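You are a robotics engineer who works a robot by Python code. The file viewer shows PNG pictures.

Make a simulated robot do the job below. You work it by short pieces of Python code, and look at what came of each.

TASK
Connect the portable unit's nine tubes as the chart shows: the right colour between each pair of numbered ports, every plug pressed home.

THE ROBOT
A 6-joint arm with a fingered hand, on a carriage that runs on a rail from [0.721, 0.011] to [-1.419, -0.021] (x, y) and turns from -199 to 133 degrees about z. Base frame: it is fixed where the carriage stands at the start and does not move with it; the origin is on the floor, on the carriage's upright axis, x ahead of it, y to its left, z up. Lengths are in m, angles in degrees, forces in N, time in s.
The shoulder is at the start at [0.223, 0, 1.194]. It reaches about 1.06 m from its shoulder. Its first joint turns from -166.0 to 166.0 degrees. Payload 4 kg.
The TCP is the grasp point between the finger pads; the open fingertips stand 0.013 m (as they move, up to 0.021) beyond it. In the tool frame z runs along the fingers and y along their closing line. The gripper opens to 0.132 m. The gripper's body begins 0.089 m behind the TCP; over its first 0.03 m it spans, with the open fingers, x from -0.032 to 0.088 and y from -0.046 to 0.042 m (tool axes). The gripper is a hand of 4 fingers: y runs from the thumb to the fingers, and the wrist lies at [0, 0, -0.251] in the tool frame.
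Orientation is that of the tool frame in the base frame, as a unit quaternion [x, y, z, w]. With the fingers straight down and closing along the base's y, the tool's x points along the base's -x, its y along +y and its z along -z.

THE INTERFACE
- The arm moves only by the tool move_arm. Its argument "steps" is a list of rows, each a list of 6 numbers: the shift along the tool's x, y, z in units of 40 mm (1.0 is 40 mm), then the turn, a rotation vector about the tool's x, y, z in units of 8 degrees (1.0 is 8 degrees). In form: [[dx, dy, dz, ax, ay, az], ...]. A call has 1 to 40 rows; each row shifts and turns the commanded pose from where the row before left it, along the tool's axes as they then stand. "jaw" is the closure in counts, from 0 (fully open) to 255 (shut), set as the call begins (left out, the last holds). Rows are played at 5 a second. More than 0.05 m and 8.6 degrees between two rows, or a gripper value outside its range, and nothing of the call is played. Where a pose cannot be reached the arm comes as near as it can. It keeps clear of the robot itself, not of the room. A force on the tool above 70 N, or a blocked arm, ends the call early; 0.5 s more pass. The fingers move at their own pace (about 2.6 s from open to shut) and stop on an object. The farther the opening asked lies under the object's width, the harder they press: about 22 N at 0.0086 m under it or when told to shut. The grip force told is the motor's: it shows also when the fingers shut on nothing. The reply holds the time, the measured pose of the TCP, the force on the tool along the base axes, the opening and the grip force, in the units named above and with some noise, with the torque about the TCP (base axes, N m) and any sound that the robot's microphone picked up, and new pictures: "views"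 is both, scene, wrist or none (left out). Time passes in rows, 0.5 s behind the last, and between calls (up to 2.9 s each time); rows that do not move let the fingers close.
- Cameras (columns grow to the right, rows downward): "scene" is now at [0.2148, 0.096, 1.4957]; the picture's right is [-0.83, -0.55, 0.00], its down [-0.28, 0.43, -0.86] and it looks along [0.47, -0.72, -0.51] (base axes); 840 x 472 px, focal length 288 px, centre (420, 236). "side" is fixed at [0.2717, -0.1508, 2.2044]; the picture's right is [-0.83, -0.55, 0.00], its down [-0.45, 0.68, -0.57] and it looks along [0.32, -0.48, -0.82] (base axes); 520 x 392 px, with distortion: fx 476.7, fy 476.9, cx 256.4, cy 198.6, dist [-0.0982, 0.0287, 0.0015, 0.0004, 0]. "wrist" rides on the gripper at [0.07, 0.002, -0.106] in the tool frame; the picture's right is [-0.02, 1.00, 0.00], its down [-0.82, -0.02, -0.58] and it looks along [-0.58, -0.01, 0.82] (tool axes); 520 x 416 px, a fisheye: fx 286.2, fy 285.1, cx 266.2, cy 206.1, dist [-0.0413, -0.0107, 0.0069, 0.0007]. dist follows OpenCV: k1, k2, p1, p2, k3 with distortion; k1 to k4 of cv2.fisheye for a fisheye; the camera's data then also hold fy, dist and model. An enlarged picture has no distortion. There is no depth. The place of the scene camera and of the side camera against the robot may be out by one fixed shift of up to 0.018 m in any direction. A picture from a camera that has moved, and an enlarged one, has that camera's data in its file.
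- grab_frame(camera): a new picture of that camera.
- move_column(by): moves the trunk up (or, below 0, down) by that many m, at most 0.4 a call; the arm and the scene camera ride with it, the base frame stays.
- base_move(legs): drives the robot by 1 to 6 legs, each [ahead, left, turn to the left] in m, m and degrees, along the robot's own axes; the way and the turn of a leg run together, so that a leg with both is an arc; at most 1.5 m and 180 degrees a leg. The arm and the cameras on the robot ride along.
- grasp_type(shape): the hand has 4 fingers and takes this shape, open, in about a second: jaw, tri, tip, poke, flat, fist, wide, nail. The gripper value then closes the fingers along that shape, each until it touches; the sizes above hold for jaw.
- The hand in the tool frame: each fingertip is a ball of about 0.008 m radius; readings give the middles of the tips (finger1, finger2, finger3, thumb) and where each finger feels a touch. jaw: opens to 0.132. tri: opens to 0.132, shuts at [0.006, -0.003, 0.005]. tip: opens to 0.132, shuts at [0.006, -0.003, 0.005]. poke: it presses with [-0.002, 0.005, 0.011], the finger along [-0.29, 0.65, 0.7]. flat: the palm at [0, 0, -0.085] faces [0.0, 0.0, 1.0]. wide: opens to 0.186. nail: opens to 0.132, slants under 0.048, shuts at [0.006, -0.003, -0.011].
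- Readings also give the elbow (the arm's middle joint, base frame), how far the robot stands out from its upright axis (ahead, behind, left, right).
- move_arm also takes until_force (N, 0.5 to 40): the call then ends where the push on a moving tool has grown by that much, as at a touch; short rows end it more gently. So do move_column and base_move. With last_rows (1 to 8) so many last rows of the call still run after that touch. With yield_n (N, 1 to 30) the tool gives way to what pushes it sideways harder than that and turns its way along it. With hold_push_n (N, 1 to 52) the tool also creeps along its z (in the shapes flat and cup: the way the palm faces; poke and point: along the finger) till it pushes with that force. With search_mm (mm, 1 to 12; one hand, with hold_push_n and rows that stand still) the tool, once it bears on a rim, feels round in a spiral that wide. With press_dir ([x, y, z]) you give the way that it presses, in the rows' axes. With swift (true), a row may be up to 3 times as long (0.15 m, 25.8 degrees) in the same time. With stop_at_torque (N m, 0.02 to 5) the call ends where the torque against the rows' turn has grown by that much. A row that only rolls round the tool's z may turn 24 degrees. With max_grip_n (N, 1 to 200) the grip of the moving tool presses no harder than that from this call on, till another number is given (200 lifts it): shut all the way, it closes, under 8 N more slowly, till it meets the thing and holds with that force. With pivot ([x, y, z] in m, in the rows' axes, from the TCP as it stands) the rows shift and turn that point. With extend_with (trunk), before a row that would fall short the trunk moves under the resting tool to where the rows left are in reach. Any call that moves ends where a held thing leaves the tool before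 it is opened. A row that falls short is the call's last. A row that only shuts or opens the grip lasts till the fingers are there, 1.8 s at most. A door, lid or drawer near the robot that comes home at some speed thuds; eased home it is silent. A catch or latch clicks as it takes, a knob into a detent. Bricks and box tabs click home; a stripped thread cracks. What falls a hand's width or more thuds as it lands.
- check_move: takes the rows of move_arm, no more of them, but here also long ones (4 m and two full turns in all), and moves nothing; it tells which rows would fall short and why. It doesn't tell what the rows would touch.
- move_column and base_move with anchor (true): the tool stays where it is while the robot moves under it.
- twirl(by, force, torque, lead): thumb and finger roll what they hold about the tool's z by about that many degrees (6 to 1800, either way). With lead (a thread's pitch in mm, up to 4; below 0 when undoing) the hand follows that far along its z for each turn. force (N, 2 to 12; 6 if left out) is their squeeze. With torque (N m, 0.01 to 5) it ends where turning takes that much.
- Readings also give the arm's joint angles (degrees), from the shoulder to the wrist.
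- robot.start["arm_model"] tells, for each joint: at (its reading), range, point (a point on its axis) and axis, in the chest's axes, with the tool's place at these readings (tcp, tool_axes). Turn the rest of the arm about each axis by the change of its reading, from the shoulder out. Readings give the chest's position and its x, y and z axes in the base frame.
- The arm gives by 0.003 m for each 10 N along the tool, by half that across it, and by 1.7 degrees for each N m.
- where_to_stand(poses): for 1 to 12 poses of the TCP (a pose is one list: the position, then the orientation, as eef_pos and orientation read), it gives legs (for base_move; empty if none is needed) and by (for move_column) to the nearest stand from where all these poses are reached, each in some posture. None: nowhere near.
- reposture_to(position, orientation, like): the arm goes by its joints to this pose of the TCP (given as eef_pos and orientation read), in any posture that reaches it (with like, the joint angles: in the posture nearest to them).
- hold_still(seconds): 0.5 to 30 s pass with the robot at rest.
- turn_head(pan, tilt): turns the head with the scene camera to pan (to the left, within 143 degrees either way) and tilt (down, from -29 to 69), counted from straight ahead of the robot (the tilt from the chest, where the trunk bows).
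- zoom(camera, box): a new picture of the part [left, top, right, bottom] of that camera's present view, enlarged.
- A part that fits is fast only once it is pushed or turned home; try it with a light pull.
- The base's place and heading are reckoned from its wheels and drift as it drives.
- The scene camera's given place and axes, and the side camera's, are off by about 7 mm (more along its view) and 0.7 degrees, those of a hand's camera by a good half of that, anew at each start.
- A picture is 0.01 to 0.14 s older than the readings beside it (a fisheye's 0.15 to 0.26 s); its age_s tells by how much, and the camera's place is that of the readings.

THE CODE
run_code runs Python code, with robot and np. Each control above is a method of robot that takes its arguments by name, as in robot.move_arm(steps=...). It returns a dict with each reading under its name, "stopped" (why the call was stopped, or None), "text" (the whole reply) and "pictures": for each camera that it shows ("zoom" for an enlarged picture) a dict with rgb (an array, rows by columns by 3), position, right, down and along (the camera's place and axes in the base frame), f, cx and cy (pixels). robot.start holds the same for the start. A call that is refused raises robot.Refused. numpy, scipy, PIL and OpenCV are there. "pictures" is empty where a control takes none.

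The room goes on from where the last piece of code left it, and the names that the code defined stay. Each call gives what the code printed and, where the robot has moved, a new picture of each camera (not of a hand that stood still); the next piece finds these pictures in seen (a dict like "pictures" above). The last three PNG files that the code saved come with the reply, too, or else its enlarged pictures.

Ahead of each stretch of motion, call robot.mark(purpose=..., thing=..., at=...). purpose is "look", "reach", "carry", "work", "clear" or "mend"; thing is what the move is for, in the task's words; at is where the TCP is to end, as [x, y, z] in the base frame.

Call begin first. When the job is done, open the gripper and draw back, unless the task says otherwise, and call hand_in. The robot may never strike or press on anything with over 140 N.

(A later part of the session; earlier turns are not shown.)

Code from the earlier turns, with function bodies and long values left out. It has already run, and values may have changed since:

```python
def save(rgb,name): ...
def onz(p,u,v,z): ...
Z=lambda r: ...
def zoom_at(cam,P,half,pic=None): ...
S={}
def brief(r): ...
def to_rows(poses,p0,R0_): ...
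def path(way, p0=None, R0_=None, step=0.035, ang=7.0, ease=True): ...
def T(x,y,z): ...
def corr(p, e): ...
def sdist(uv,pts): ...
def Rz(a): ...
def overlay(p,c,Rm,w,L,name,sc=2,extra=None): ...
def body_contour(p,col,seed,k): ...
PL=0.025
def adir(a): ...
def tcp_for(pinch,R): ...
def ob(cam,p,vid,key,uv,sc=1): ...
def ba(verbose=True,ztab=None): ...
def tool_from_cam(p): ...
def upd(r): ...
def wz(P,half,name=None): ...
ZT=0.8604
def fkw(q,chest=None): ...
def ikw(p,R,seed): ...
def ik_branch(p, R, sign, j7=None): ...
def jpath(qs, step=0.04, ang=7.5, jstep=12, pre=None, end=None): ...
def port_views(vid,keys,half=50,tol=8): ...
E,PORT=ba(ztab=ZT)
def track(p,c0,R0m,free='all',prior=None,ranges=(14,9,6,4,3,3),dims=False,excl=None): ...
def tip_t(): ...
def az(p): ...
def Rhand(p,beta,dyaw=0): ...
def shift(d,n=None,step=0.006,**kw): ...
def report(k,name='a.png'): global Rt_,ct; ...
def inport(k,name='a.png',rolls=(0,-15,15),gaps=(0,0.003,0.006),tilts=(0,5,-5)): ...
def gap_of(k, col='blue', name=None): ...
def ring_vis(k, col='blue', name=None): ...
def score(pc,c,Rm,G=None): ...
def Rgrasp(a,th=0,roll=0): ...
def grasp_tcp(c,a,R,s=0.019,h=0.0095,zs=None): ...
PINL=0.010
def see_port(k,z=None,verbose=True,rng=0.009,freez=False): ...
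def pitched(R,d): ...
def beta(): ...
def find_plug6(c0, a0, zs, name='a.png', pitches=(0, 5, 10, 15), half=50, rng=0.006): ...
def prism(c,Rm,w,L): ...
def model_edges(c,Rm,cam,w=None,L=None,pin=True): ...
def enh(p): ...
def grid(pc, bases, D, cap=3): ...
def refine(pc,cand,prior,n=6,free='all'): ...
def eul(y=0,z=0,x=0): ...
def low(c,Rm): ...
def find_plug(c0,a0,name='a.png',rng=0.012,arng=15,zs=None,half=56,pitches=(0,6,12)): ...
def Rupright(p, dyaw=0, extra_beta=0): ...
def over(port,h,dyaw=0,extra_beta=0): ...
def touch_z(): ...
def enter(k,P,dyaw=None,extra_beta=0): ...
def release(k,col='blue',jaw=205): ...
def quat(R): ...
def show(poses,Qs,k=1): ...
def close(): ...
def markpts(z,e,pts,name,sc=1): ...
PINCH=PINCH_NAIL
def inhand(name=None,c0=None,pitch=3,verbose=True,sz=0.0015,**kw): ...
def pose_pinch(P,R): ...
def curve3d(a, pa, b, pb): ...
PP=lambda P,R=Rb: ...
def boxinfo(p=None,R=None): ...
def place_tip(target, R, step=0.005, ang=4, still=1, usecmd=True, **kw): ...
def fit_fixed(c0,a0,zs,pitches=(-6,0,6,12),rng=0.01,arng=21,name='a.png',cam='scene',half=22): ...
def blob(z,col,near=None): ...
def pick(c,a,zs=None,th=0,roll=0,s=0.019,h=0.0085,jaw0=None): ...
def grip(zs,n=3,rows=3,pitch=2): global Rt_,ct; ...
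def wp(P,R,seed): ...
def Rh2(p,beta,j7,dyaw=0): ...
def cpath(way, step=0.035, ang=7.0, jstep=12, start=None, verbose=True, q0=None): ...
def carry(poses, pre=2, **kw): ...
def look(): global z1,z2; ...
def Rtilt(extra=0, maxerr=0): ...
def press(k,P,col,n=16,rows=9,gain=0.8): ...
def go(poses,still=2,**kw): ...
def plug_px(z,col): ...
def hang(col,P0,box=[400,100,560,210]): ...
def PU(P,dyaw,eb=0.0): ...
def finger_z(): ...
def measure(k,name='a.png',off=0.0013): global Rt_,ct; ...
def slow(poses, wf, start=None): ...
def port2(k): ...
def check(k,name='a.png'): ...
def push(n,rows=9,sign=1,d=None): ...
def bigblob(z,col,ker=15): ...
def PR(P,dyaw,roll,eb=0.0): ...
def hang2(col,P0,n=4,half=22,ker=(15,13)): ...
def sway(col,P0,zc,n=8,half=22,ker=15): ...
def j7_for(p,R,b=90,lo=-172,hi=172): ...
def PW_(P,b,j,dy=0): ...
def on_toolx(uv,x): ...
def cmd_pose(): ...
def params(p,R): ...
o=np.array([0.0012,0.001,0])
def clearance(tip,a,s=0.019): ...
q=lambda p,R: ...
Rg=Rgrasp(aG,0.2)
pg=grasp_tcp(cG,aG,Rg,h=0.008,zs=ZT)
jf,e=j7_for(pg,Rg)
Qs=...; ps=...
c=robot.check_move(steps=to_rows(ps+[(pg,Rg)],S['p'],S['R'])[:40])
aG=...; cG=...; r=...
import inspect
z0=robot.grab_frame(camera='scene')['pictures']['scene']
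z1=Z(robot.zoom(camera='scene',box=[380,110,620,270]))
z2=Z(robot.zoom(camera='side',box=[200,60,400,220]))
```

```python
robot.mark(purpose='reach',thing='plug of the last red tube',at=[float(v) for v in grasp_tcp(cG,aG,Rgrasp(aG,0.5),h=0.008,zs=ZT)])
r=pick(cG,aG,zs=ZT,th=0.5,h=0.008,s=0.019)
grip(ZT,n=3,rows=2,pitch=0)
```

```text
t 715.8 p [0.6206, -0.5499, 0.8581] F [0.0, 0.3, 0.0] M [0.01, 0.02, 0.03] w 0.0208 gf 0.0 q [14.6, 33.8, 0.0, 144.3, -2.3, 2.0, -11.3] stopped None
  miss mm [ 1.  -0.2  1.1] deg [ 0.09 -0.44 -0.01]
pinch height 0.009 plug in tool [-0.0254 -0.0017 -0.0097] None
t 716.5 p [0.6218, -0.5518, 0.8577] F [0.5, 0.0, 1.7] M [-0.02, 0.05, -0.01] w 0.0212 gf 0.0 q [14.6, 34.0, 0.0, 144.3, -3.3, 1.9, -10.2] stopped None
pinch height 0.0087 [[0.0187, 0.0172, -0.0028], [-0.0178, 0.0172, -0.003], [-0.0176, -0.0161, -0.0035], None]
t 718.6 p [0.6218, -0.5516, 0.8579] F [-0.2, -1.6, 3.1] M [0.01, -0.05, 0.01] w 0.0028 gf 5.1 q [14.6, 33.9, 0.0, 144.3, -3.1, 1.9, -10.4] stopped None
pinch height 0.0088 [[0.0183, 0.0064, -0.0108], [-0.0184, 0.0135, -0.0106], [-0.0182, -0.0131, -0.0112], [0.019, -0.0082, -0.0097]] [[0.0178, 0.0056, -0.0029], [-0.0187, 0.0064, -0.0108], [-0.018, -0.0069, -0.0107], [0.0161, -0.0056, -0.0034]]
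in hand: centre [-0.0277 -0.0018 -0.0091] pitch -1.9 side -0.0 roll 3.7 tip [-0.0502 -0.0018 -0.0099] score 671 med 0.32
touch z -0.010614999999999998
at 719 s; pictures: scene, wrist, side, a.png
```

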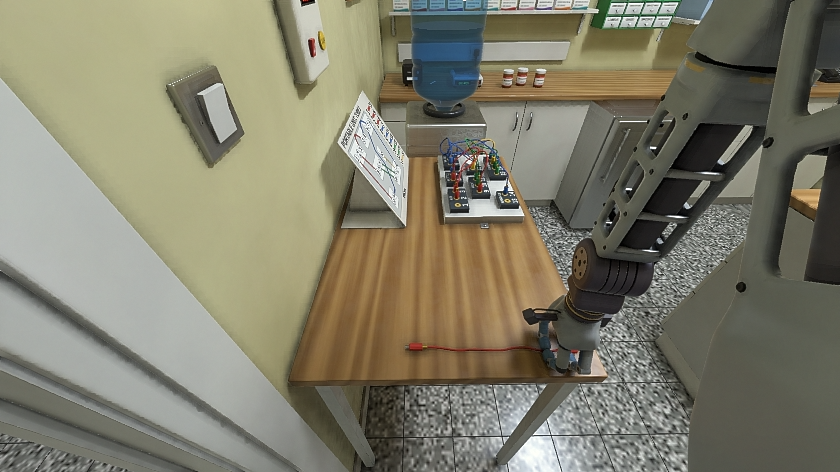

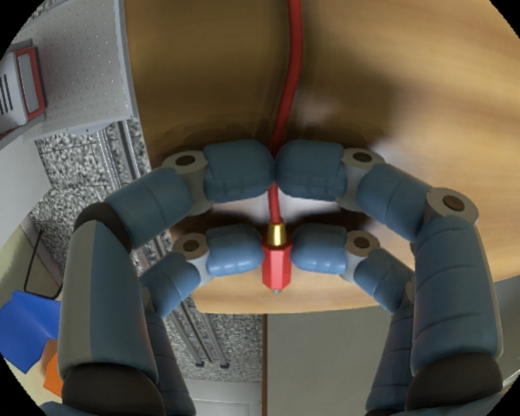

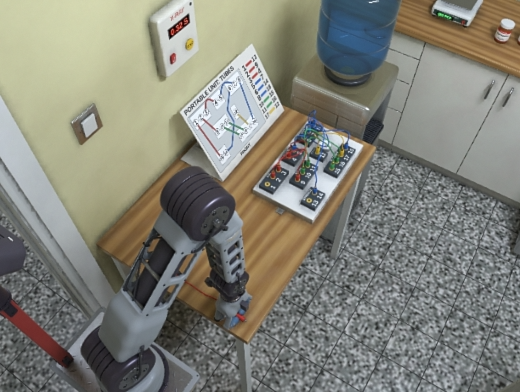

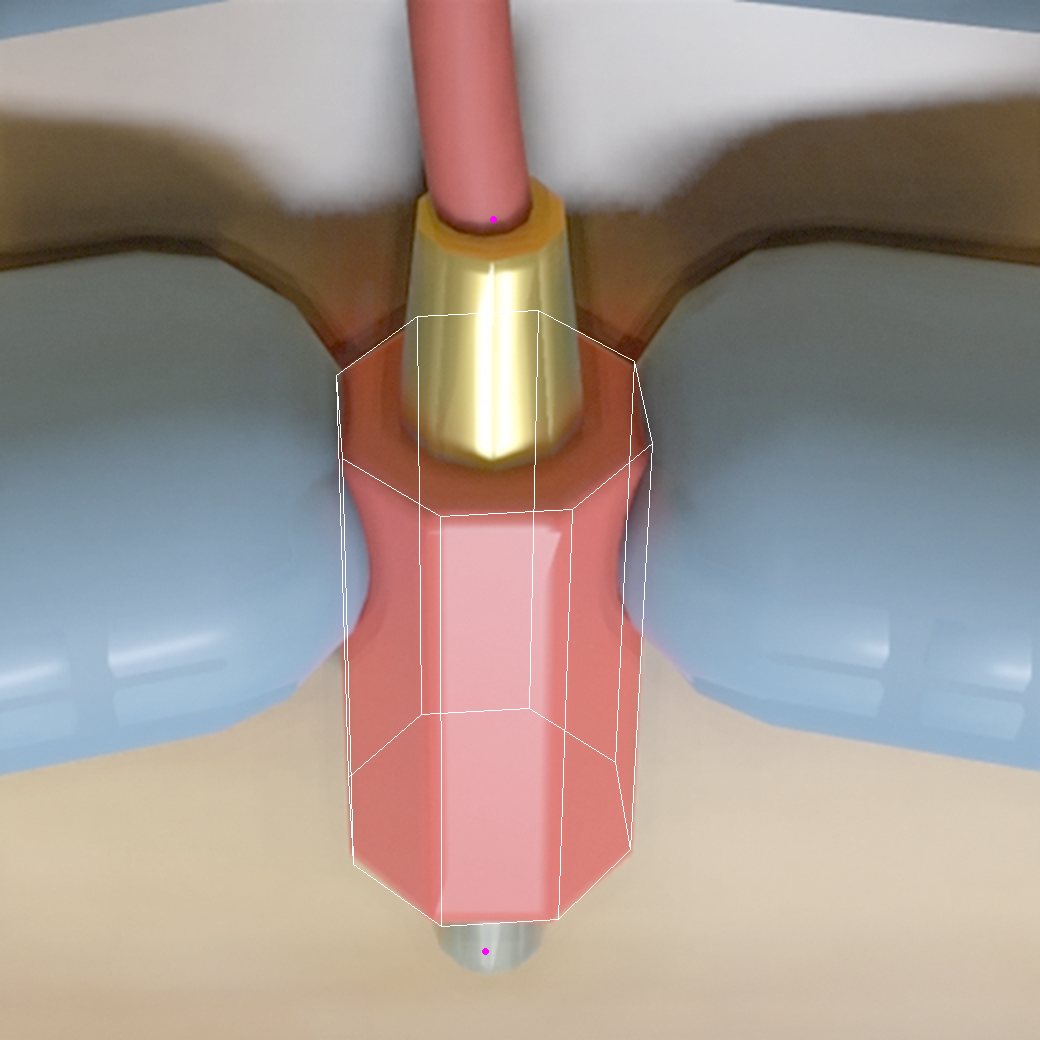

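```python
print(PORT[1],PORT[2],PORT[13],PORT[14],PL,PINL)
j0=j7_for(S['p'],S['R']);print(j0,T(*PINCH))
k=1;RI=Rupright(PORT[k],22,1.5);pI=PORT[k]+[0.0015,0,0.012]-RI@tip_t()
print('final pinch',pI+RI@PINCH)
way=[(S['p']+[0,0,0.022],90,j0[0],0),
 PW_([0.635,-0.615,0.925],80,j0[0]+5,0),
 PW_([0.675,-0.70,0.96],58,5,0),
 PW_([0.715,-0.79,0.985],32,8,7),
 PW_([0.748,-0.87,0.995],10,11,15),
 PR([0.764,-0.918,0.997],19,-74),
 PR([0.770,-0.945,0.992],21,-54,1),
 PR([0.776,-0.963,0.98],22,-26,2),
 (pI+[0,0.002,0.012],RI)]
ps,Qs=cpath(way,step=0.035,ang=7.5)
print(len(ps))
for (p,R),q in zip(ps,Qs):print((p+R@PINCH).round(3),(p+R@tip_t()).round(3),np.round(q,0))
print(robot.check_move(steps=to_rows(ps,S['p'],S['R'])[:40])['text'])
```

```text
[ 0.778  -0.9751  0.9085] [ 0.7787 -1.0112  0.9085] [ 0.626  -0.9964  0.9085] [ 0.6261 -1.0324  0.9085] 0.025 0.01
(np.float64(-13.800000000008993), np.float64(0.22172652948175345)) [ 0.602  -0.5501  0.8692]
final pinch [ 0.7786 -0.974   0.9527]
n 27 ok True err 0.0 
 min [  0.  24. 105. -33. -86. -13.] max [ 15.  60. 145.   0.   6.  98.] maxstep [3. 5. 6. 4. 9. 9.] end [  5.  60. 105. -33. -78.  98.]
27
[ 0.602 -0.55   0.88 ] [ 0.57  -0.549  0.879] [ 15.  32. 144.  -1.   4. -12.]
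[ 0.605 -0.556  0.902] [ 0.573 -0.556  0.901] [ 14.  28. 145.  -0.   6. -13.]
[ 0.62  -0.585  0.914] [ 0.588 -0.585  0.914] [ 11.  26. 143.  -0.   5. -11.]
[ 0.635 -0.614  0.925] [ 0.602 -0.615  0.924] [  8.  25. 142.  -0.   2.  -9.]
[ 0.648 -0.642  0.937] [ 0.616 -0.642  0.937] [  5.  24. 142.   0.  -2.  -5.]
[ 0.66  -0.667  0.948] [ 0.627 -0.665  0.947] [  4.  24. 142.   0.  -9.   0.]
[ 0.671 -0.692  0.957] [ 0.639 -0.689  0.955] [  2.  24. 143.   0. -17.   4.]
[ 0.683 -0.718  0.966] [ 0.651 -0.716  0.963] [  1.  26. 143.  -1. -25.   6.]
[ 0.694 -0.742  0.974] [ 0.662 -0.742  0.97 ] [  0.  28. 142.  -4. -34.   8.]
[ 0.704 -0.766  0.98 ] [ 0.673 -0.768  0.976] [  1.  30. 142.  -8. -43.   9.]
[ 0.715 -0.789  0.985] [ 0.683 -0.794  0.98 ] [  1.  34. 140. -12. -52.   9.]
[ 0.725 -0.814  0.989] [ 0.694 -0.82   0.984] [  2.  37. 138. -16. -60.  10.]
[ 0.735 -0.838  0.992] [ 0.705 -0.847  0.986] [  3.  42. 134. -20. -68.  11.]
[ 0.745 -0.863  0.994] [ 0.716 -0.874  0.988] [  4.  46. 130. -24. -75.  12.]
[ 0.755 -0.889  0.996] [ 0.726 -0.901  0.989] [  3.  51. 125. -26. -81.  14.]
[ 0.763 -0.916  0.997] [ 0.736 -0.929  0.988] [  3.  55. 119. -27. -86.  18.]
[ 0.767 -0.932  0.995] [ 0.741 -0.946  0.983] [  3.  55. 116. -28. -84.  27.]
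[ 0.769 -0.94   0.993] [ 0.745 -0.953  0.977] [  4.  56. 114. -29. -82.  35.]
[ 0.77  -0.946  0.992] [ 0.748 -0.959  0.972] [  4.  56. 113. -30. -81.  43.]
[ 0.772 -0.952  0.989] [ 0.752 -0.964  0.966] [  4.  56. 112. -31. -80.  51.]
[ 0.773 -0.957  0.986] [ 0.757 -0.967  0.96 ] [  4.  56. 110. -32. -79.  59.]
[ 0.775 -0.961  0.982] [ 0.762 -0.97   0.954] [  4.  57. 109. -32. -78.  67.]
[ 0.777 -0.965  0.978] [ 0.767 -0.971  0.948] [  4.  57. 108. -32. -78.  75.]
[ 0.778 -0.968  0.974] [ 0.771 -0.972  0.943] [  4.  58. 107. -33. -78.  83.]
[ 0.778 -0.97   0.97 ] [ 0.775 -0.973  0.938] [  4.  59. 106. -33. -78.  91.]
[ 0.779 -0.972  0.966] [ 0.778 -0.973  0.934] [  5.  59. 106. -33. -78.  96.]
[ 0.779 -0.972  0.965] [ 0.78  -0.973  0.933] [  5.  60. 105. -33. -78.  98.]
every row is in reach
fingertips at the last pose, as now bent (base frame): [[0.775, -0.975, 1.0], [0.768, -0.978, 0.964], [0.791, -0.965, 0.964], [0.787, -0.968, 1.001]]
at 719 s; pictures: scene, wrist, side
```

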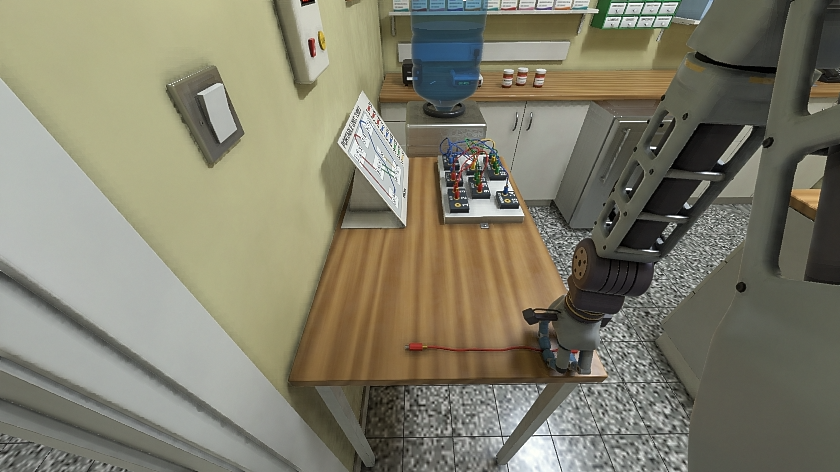

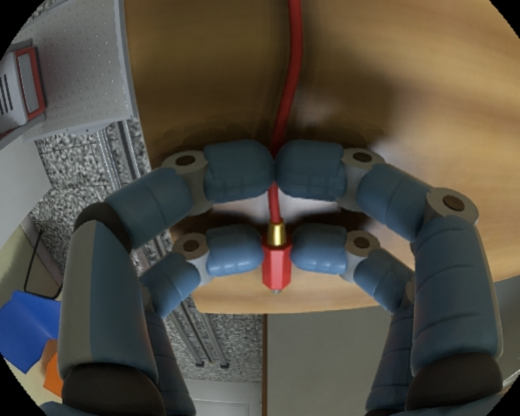

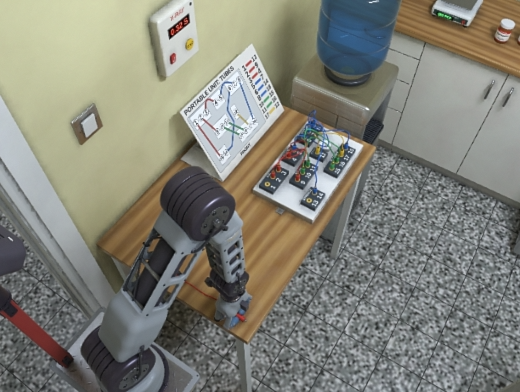

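```python
way[-1]=(pI+[0,0.002,0.007],RI);way[-2]=PR([0.776,-0.963,0.977],22,-26,2)
ps,Qs=cpath(way,step=0.035,ang=7.5)
robot.mark(purpose='carry',thing='red plug to port 1',at=[float(v) for v in ps[-1][0]])
r=carry(ps,pre=2,jaw=255,max_grip_n=18)
if not r['stopped']:P=measure(1,off=0.0024)
z1=Z(robot.zoom(camera='scene',box=[380,140,580,290]));save(z1['rgb'],'b.png')
z2=Z(robot.zoom(camera='side',box=[200,115,385,260]));save(z2['rgb'],'c.png')
```

```text
n 27 ok True err 0.0 
 min [  0.  24. 105. -33. -86. -13.] max [ 15.  60. 145.   0.   6.  98.] maxstep [3. 5. 6. 4. 9. 9.] end [  5.  60. 105. -33. -78.  98.]
cmd-meas mm [0. 0. 0.]
t 724.9 p [0.785, -0.9805, 0.9762] F [-0.3, -0.4, -1.0] M [-0.03, 0.03, 0.01] w 0.0016 gf 18.0 q [4.5, 60.4, 0.0, 105.1, -33.0, -78.3, 97.7] stopped None
  miss mm [ 0.8  1.3 -0.8] touch [None, [-0.0182, 0.0058, -0.0112], [-0.0173, -0.0063, -0.0128], None] heard None
finger z -0.0121 touch z -0.0119 prior -0.0103
in hand: centre [-0.0281 -0.0018 -0.0104] pitch -3.6 side 0.4 roll 4.5 tip [-0.0505 -0.0017 -0.0118] score 609 med 0.31
port 1 [ 0.7782 -0.9746  0.9085] off mm [0.1 0.5 0. ] ring d 18.09 n 391 by size [-0.1  0.9  0.7]
tip-port mm [ 1.   4.3 17.8] axis [-0.035  0.043 -0.998] beta -0.5
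at 725 s; pictures: scene, wrist, side, a.png, b.png, c.png
```

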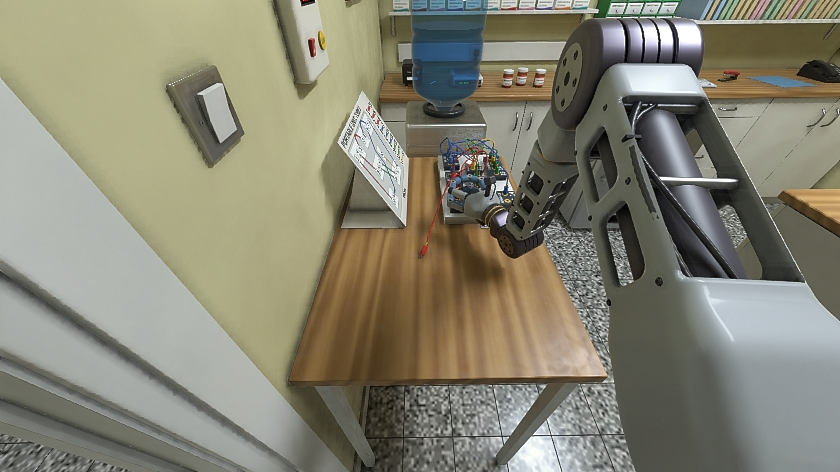

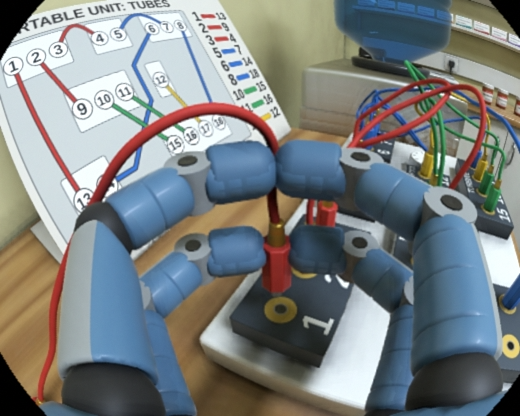

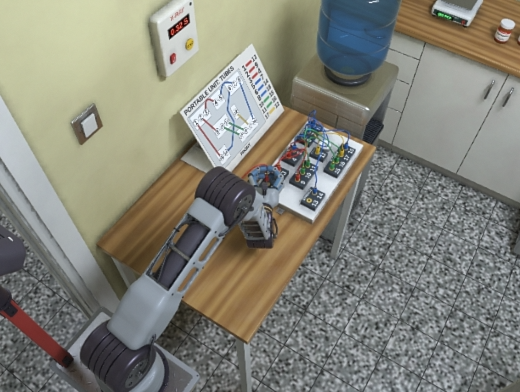

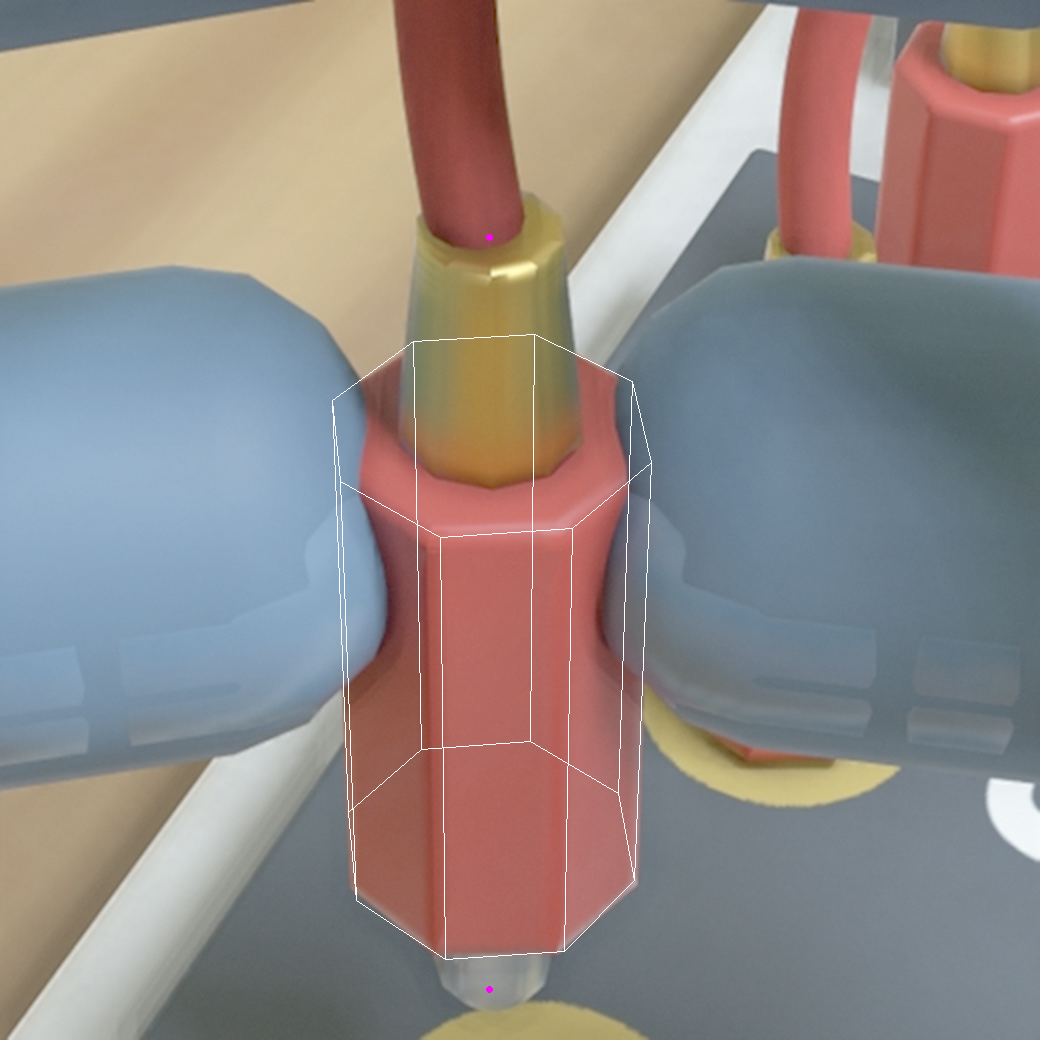

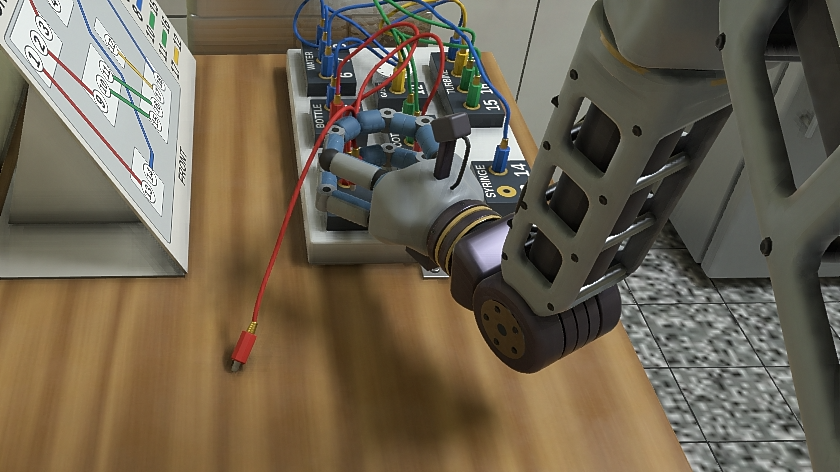

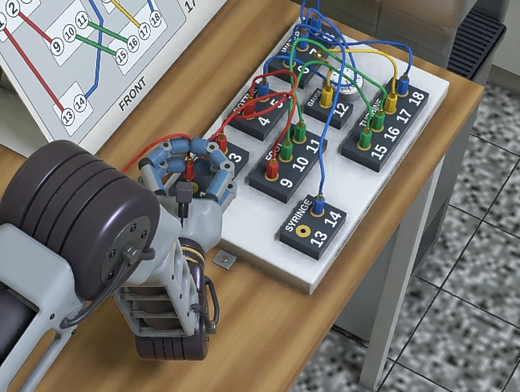

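```python
robot.mark(purpose='carry',thing='red plug to port 1',at=[float(v) for v in S['p']+(P+[0,0,0.002]-T(*tip_t()))])
r=place_tip(P+[0,0,0.002],Rtilt(1.5),step=0.008,still=2)
P=check(1)
```

```text
t 726.0 p [0.7816, -0.9852, 0.9609] F [0.1, 0.3, -0.6] M [-0.01, 0.01, 0.02] w 0.0016 gf 17.5 q [4.7, 63.4, 0.0, 102.8, -32.9, -80.3, 98.0] stopped None
  miss mm [ 0.  -0.4 -0.9] deg [ 0.25  0.01 -0.01]
port 1 [ 0.7777 -0.9736  0.9085] off mm [-0.4  1.4  0. ] ring d 17.89 n 336 by size [-0.1  0.9 -0.7]
tip-port mm [ 0.3 -0.7  1.7] ahead 0.8 left -0.0 axis [-0.013  0.027 -1.   ] beta -1.9
at 726 s; pictures: scene, wrist, side, a.png
```

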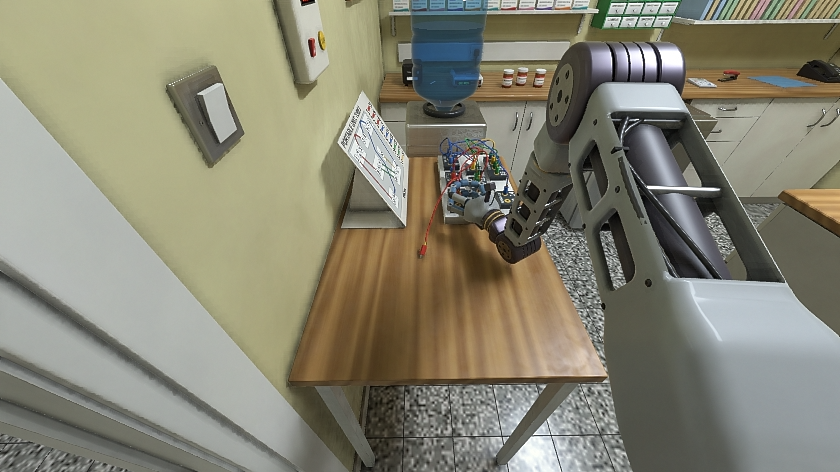

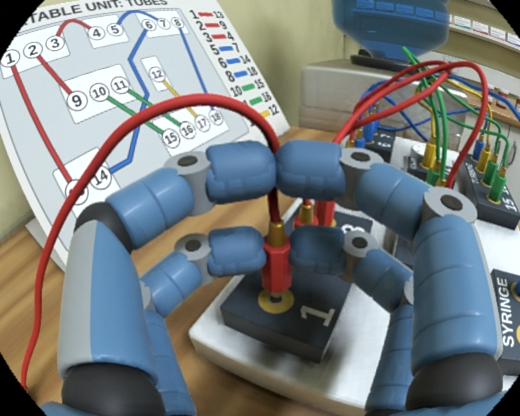

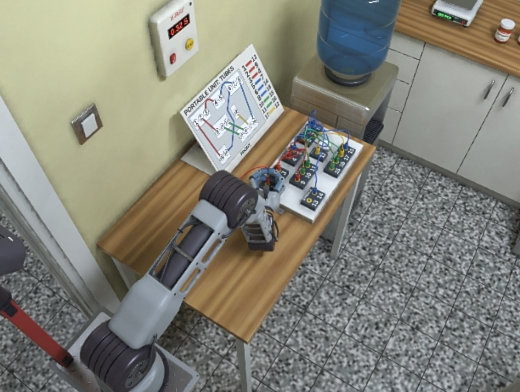

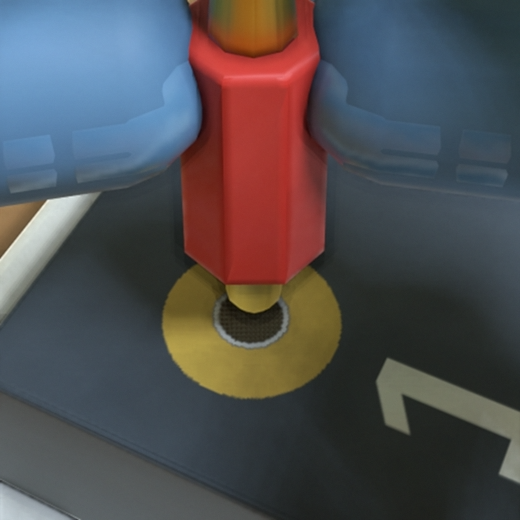

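```python
r=press(1,P,'red',gain=0.8)
print(r.get('heard'))
```

```text
t 728.0 p [0.7829, -0.9843, 0.9476] F [1.0, -0.9, 12.4] M [0.08, 0.06, 0.02] w 0.0015 gf 18.2 q [4.6, 65.4, 0.0, 101.5, -32.8, -81.3, 97.4] stopped None
  mean [0.24, -0.24, 9.43] heard snap
tip-port mm [  1.5  -2.3 -12.6] [None, [-0.0181, 0.0056, -0.0121], [-0.0181, -0.0065, -0.0124], None]
snap
at 728 s; pictures: scene, wrist, side, b.png
```

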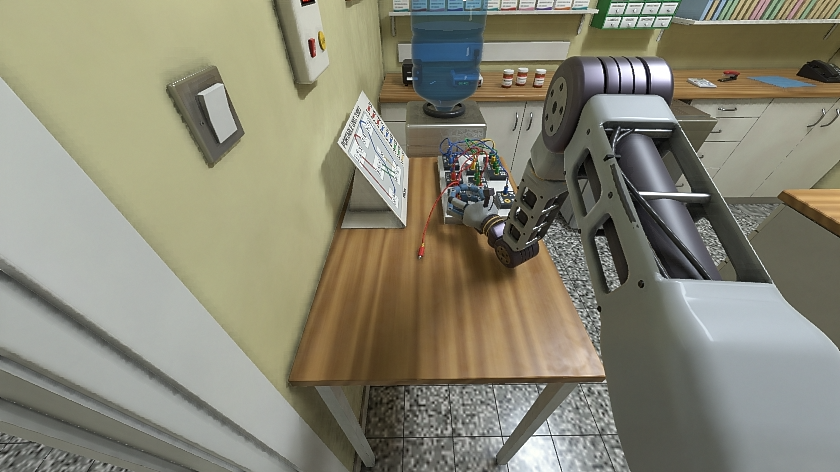

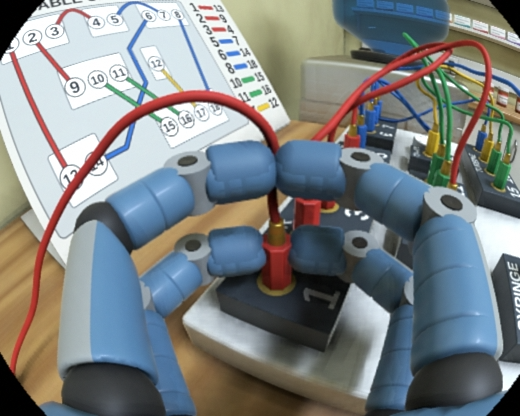

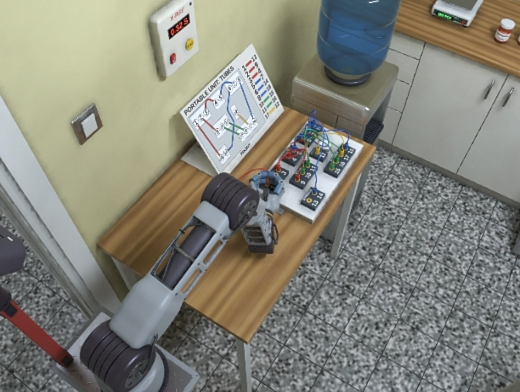

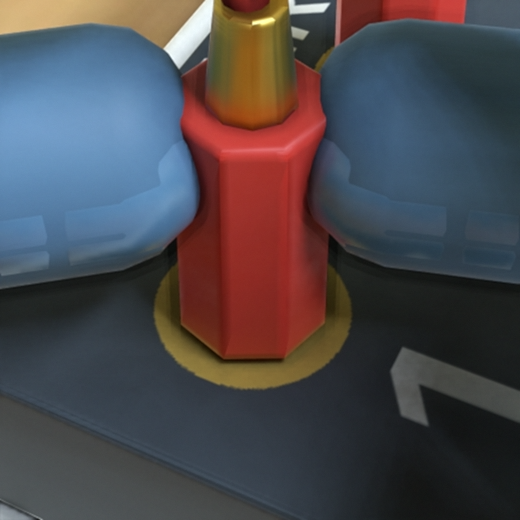

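```python
release(1,'red',jaw=214)
zs_=zoom_at('scene',np.array([0.865,-0.815,ZT+0.0065]),24);save(zs_['rgb'],'b.png');print(zs_['rgb'].shape)
zd_=zoom_at('side',np.array([0.865,-0.815,ZT+0.0065]),24);save(zd_['rgb'],'c.png')
```

```text
spring mm [-0.6 -2.5  6.1]
t 728.6 p [0.783, -0.9861, 0.9482] F [1.9, 1.2, 4.7] M [0.07, -0.03, -0.03] w 0.0015 gf 17.7 q [4.7, 65.2, 0.0, 101.5, -32.9, -80.9, 97.7] stopped None
  moved mm [-1.1  0.9  0.4] asked [-0.3 -1.3  4.6]
t 730.4 p [0.7829, -0.9861, 0.9482] F [0.1, 0.3, -0.4] M [0.02, 0.0, -0.01] w 0.0217 gf 0.1 q [4.6, 65.2, 0.0, 101.6, -32.8, -80.9, 97.6] stopped None
heard None
ring showing mm 3.23 [3.  3.2 3.2 3.2 3.1 2.9 3.8]
(472, 840, 3)
at 730 s; pictures: scene, wrist, side, a.png, b.png, c.png
```

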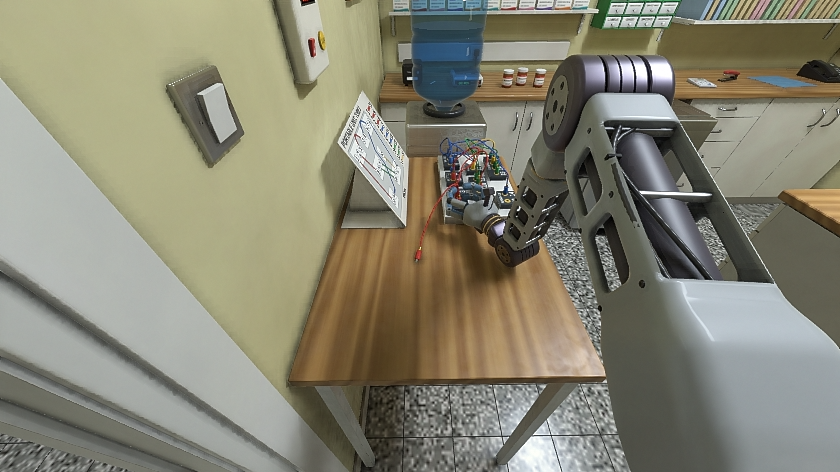

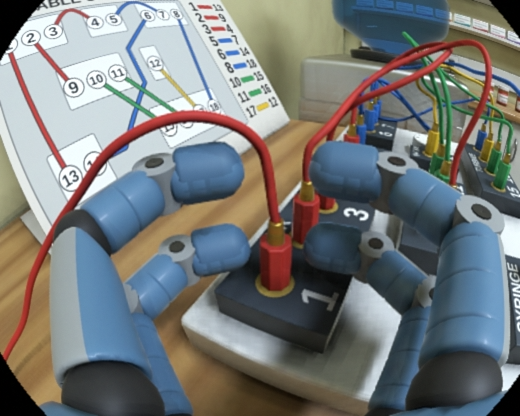

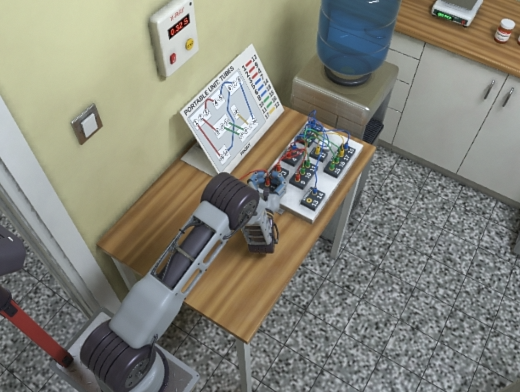

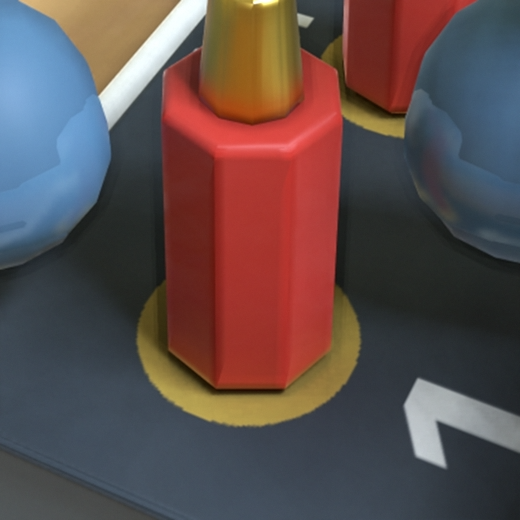

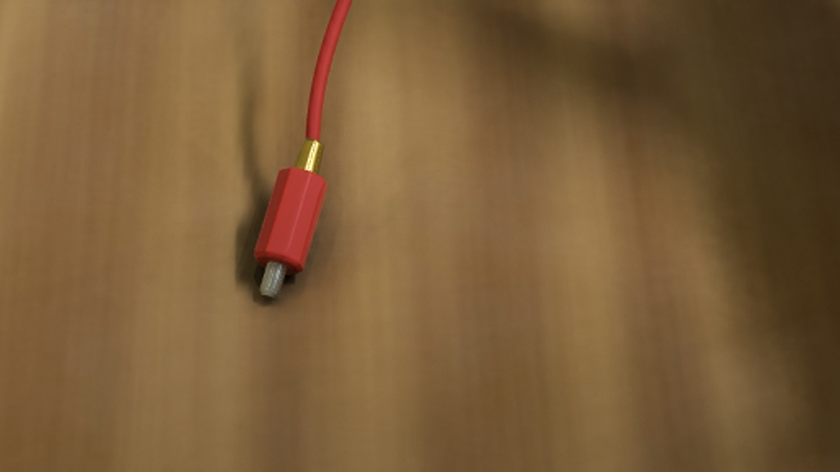

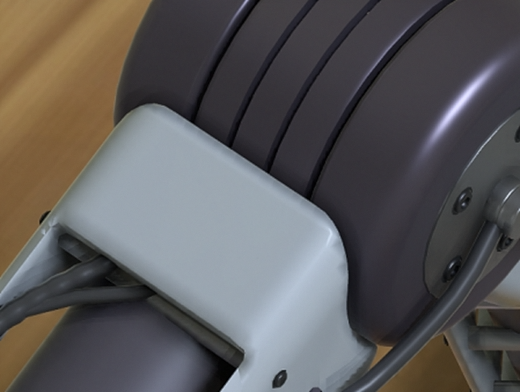

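```python
zc=corr(zs_,E['scene'])
c=onz(zc,291,220,ZT+0.0070)+o;tp=onz(zc,269,293,ZT+0.0050)+o;bk=onz(zc,313,143,ZT+0.009)+o
print(c,tp,bk,np.linalg.norm(tp-bk));a=np.degrees(np.arctan2(*(tp-bk)[1::-1]));print(a,adir(a),clearance(tp[:2],a))
Rg=Rgrasp(a,0.2);pg=grasp_tcp(c,a,Rg,h=0.008,zs=ZT);jf,e=j7_for(pg,Rg);print(pg,jf,e)
print(params(S['p'],S['R']))
way=[(T(0.010,0,-0.035),S['R']),
 (np.array([0.775,-0.905,0.985]),12,90,17),
 (np.array([0.80,-0.865,0.985]),35,88,8),
 (np.array([0.84,-0.835,0.96]),62,jf,0),
 (pg+[0,0,0.04],90,jf,0)]
ps,Qs=cpath(way,step=0.04,ang=7.8)
for (p,R),q in zip(ps,Qs):print(p.round(3),(p+R@PINCH).round(3),np.round(q,0))
print(robot.check_move(steps=to_rows(ps,S['p'],S['R'])[:40])['text'])
```

```text
[ 0.8954 -0.8068  0.8674] [ 0.9009 -0.782   0.8654] [ 0.8897 -0.8345  0.8694] 0.05376718763950754
77.89786624672335 [0.2097 0.9778 0.    ] 0.062022036565665864
[ 0.8888 -0.8304  0.8573] 119.89999999998338 0.20000046165950616
(np.float64(-1.9886610670469518), np.float64(90.5527027747417), np.float64(22.075050893506614))
n 18 ok True err 0.0 
 min [-17.  32.  91. -35. -85.  93.] max [  7.  65. 127.   0.  41. 123.] maxstep [ 3.  7.  9.  4. 11.  6.] end [-17.  48.  91.   0.  41. 120.]
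[ 0.774 -0.976  0.949] [ 0.771 -0.966  0.931] [  6.  65. 103. -34. -82.  97.]
[ 0.764 -0.952  0.956] [ 0.761 -0.942  0.938] [  7.  63. 108. -35. -85.  96.]
[ 0.769 -0.924  0.975] [ 0.765 -0.912  0.958] [  6.  56. 117. -32. -80.  94.]
[ 0.774 -0.907  0.985] [ 0.77  -0.893  0.969] [  4.  49. 122. -28. -71.  94.]
[ 0.781 -0.891  0.985] [ 0.777 -0.875  0.971] [  1.  45. 126. -24. -62.  94.]
[ 0.789 -0.878  0.985] [ 0.784 -0.861  0.974] [ -1.  40. 127. -20. -52.  93.]
[ 0.798 -0.867  0.985] [ 0.793 -0.849  0.976] [ -4.  36. 127. -16. -41.  94.]
[ 0.806 -0.858  0.984] [ 0.802 -0.839  0.977] [ -6.  34. 126. -14. -30.  96.]
[ 0.812 -0.852  0.982] [ 0.81  -0.832  0.977] [ -8.  33. 125. -11. -24. 102.]
[ 0.817 -0.847  0.979] [ 0.817 -0.826  0.975] [ -9.  32. 124.  -9. -19. 107.]
[ 0.822 -0.843  0.975] [ 0.824 -0.822  0.973] [-10.  32. 123.  -6. -14. 113.]
[ 0.828 -0.839  0.97 ] [ 0.832 -0.819  0.97 ] [-11.  32. 121.  -4.  -9. 118.]
[ 0.837 -0.836  0.963] [ 0.843 -0.816  0.965] [-12.  33. 117.  -3.  -1. 123.]
[ 0.849 -0.833  0.951] [ 0.855 -0.814  0.956] [-13.  35. 112.   0.  10. 120.]
[ 0.862 -0.832  0.935] [ 0.867 -0.812  0.942] [-15.  39. 106.   0.  21. 120.]
[ 0.875 -0.831  0.916] [ 0.881 -0.812  0.925] [-16.  43.  99.   0.  31. 120.]
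[ 0.885 -0.83   0.903] [ 0.89  -0.813  0.913] [-17.  47.  93.   0.  38. 120.]
[ 0.889 -0.83   0.897] [ 0.894 -0.813  0.908] [-17.  48.  91.   0.  41. 120.]
every row is in reach
fingertips at the last pose, as now bent (base frame): [[0.868, -0.844, 0.907], [0.875, -0.809, 0.906], [0.913, -0.817, 0.907], [0.905, -0.853, 0.907]]
at 730 s; pictures: scene, wrist, side
```

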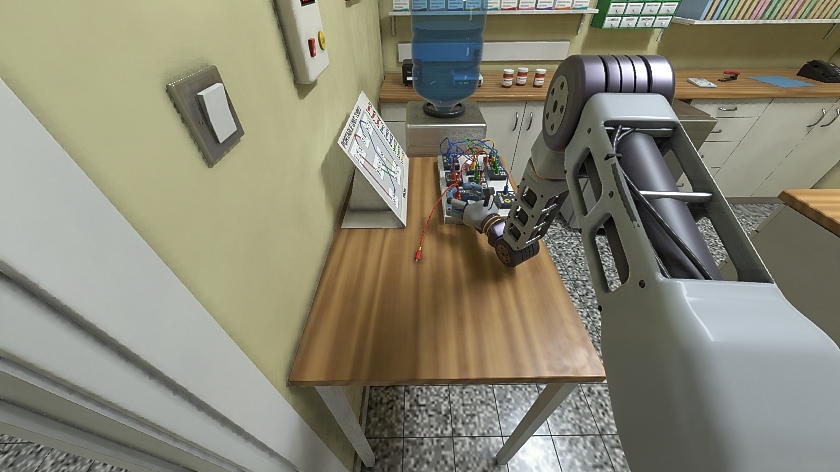

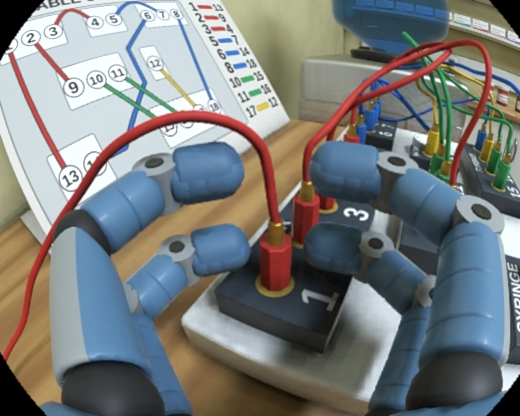

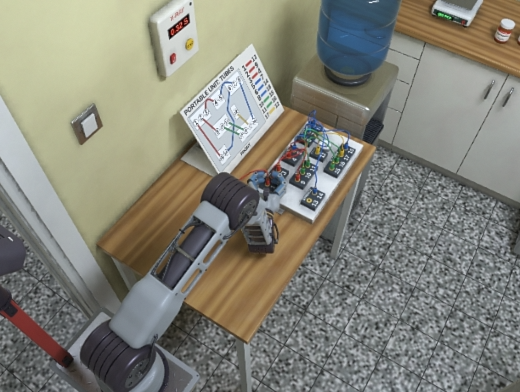

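```python
c=onz(zc,291,220,ZT+0.0085)+o
Rg=Rgrasp(a,0.2);pg=grasp_tcp(c,a,Rg,h=0.008,zs=ZT);jf,e=j7_for(pg,Rg)
way=[(T(0.010,0,-0.035),S['R']),
 (np.array([0.775,-0.905,0.98]),12,94,16),
 (np.array([0.80,-0.865,0.982]),34,103,7),
 (np.array([0.833,-0.84,0.967]),55,112,0),
 (pg+[0,0,0.04],90,jf,0)]
ps,Qs=cpath(way,step=0.04,ang=7.8)
t=robot.check_move(steps=to_rows(ps,S['p'],S['R'])[:40])['text'];print(t)
if t.startswith('every row'):
    robot.mark(purpose='reach',thing='loose plug of the red tube from port 1',at=[float(v) for v in pg])
    r=go(ps,jaw=214)
    cG,aG=find_plug(c,a,'a.png',rng=0.009,arng=9,zs=ZT,pitches=(0,6,12,18))[:2]
    print(cG,aG)
```

```text
n 17 ok True err 0.0 
 min [-17.  33.  91. -35. -84.  95.] max [  7.  65. 128.   0.  41. 120.] maxstep [ 2.  6.  8.  5. 11.  3.] end [-17.  48.  91.   0.  41. 120.]
every row is in reach
fingertips at the last pose, as now bent (base frame): [[0.868, -0.843, 0.907], [0.875, -0.808, 0.906], [0.913, -0.816, 0.907], [0.905, -0.852, 0.907]]
t 734.4 p [0.8903, -0.8285, 0.8945] F [-0.1, -0.5, 0.6] M [-0.03, -0.03, 0.0] w 0.0217 gf 0.1 q [-17.2, 48.4, 0.0, 91.0, 0.2, 40.5, 119.9] stopped None
  miss mm [ 0.8 -0.1 -3.1] deg [ 0.07 -0.16 -0.07]
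plug at [ 0.8959 -0.8065  0.8714] a 72.9 pin down 23.2 score 649 med 0.24 in tool [-0.0233 -0.0014  0.0228]
[ 0.8959 -0.8065  0.8714] 72.91633976625788
at 734 s; pictures: scene, wrist, side, a.png
```

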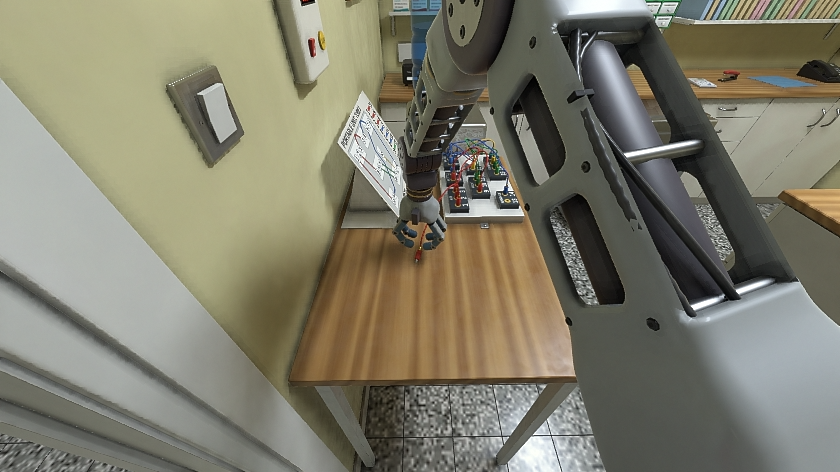

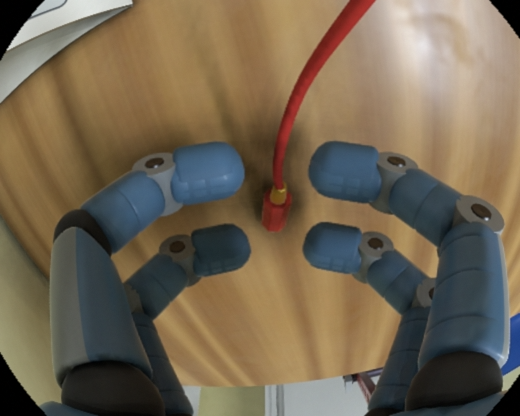

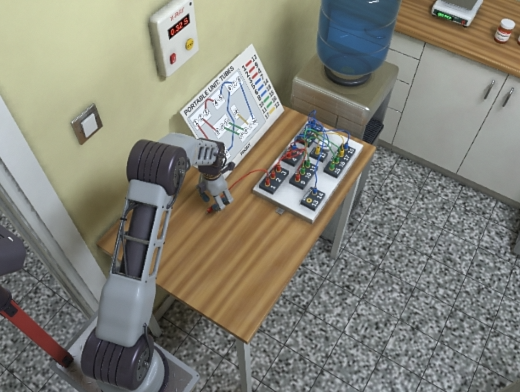

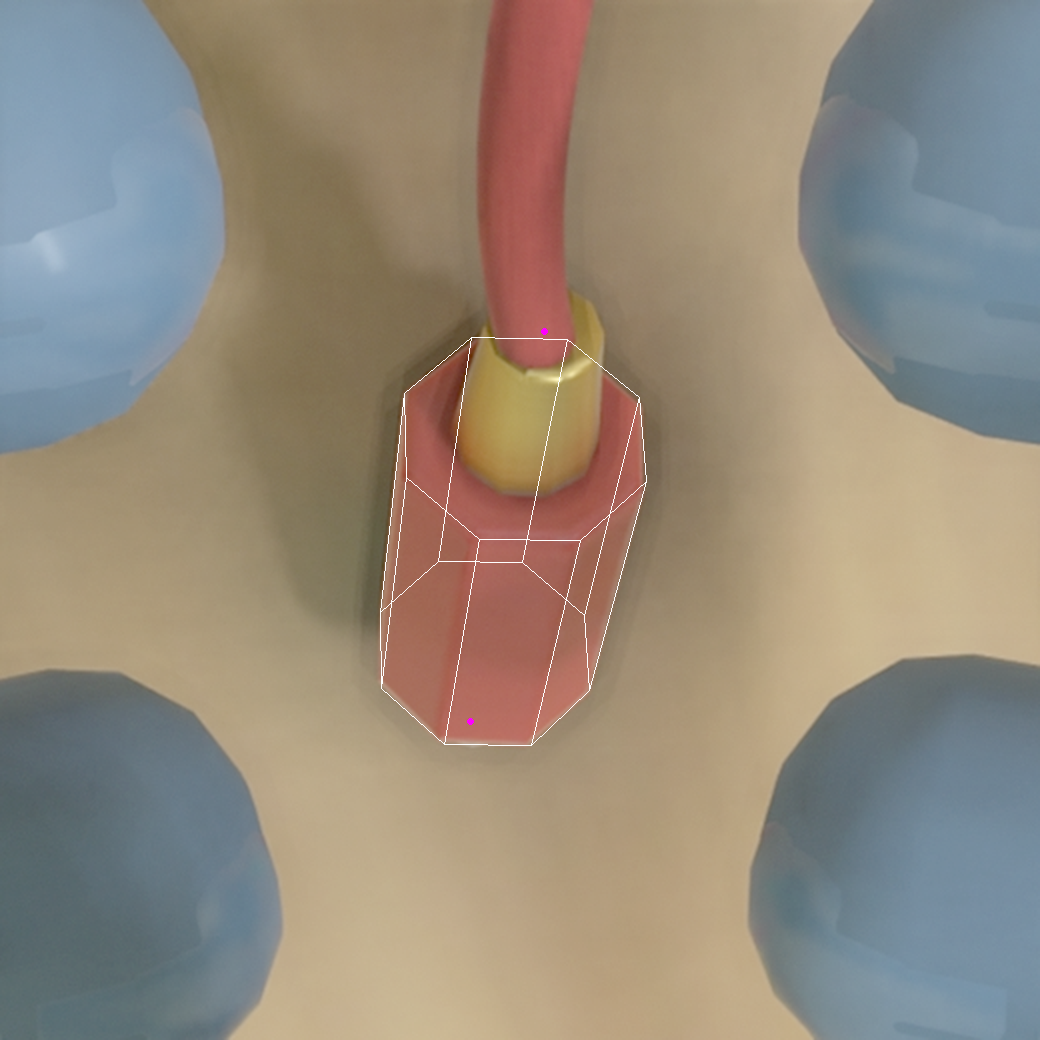

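```python
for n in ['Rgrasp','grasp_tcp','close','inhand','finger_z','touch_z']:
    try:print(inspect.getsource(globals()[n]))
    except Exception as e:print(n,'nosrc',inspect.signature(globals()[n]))
for th in (18,20,23):
    R=Rgrasp(aG,th);ax=np.r_[adir(aG)[:2]*np.cos(np.radians(23)),-np.sin(np.radians(23))]
    Pp=cG-0.0078*ax;p=pose_pinch(Pp,R)
    print(th,R[:,0].round(3),R[:,2].round(3),Pp.round(4),Pp[2]-ZT,p.round(4),grasp_tcp(cG,aG,R,s=0.019,h=Pp[2]-ZT,zs=ZT).round(4),(R.T@(cG-p)).round(4))
```

```text
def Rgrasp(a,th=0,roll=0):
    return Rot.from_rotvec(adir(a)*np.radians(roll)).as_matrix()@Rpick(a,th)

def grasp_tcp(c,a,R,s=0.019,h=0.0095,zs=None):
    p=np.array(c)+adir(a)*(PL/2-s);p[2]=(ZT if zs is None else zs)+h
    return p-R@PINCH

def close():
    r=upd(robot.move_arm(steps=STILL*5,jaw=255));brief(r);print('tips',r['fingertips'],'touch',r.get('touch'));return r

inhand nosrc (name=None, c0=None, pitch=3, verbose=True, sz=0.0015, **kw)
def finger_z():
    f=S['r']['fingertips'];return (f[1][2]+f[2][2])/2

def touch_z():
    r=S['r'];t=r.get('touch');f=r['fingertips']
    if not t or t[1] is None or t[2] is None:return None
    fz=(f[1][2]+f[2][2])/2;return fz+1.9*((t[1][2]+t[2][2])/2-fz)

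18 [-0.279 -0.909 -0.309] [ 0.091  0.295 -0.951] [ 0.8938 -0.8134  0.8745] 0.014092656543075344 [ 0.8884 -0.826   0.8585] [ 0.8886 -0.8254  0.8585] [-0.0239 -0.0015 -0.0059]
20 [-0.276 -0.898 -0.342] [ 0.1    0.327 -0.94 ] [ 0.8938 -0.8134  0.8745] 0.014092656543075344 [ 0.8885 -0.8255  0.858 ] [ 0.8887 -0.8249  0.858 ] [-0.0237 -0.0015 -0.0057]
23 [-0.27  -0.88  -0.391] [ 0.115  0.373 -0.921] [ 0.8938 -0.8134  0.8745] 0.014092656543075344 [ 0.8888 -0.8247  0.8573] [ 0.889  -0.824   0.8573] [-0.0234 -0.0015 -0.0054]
at 734 s; pictures: none, as the robot has not moved
```

```python
R=Rgrasp(aG,-22);p=grasp_tcp(cG,aG,R,s=0.0196,h=0.0137,zs=ZT);print(R[:,0].round(3),p.round(4),(R.T@(cG-p)).round(4))
ps=path([(p+[0,0,0.008],R)],step=0.016,ang=5,ease=False)+[(p+[0,0,0.003],R),(p,R)]
t=robot.check_move(steps=to_rows(ps,S['p'],S['R'])[:40])['text'];print(t)
if t.startswith('every row'):
    robot.mark(purpose='reach',thing='loose plug of the red tube from port 1',at=[float(v) for v in p])
    r=pick(cG,aG,zs=ZT,th=-22,h=0.0137,s=0.0196)
    print(find_plug(cG,aG,'a.png',rng=0.004,arng=6,zs=ZT,pitches=(18,23)))
    print(S['r']['fingertips'])
```

```text
[-0.272 -0.886  0.375] [ 0.8863 -0.8327  0.8706] [-0.0256 -0.0015 -0.0112]
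would fall short: row 7 (row 7: joint 6 at its end (1 is at the shoulder); short by 0.005 m and 1.0 degrees; another posture of the arm reaches the last pose; with extend_with the robot looks for a place from which the rows are in reach)
fingertips at the last pose, as now bent (base frame): [[0.865, -0.839, 0.889], [0.875, -0.808, 0.875], [0.911, -0.819, 0.876], [0.901, -0.851, 0.89]]
at 734 s; pictures: scene, wrist, side
```

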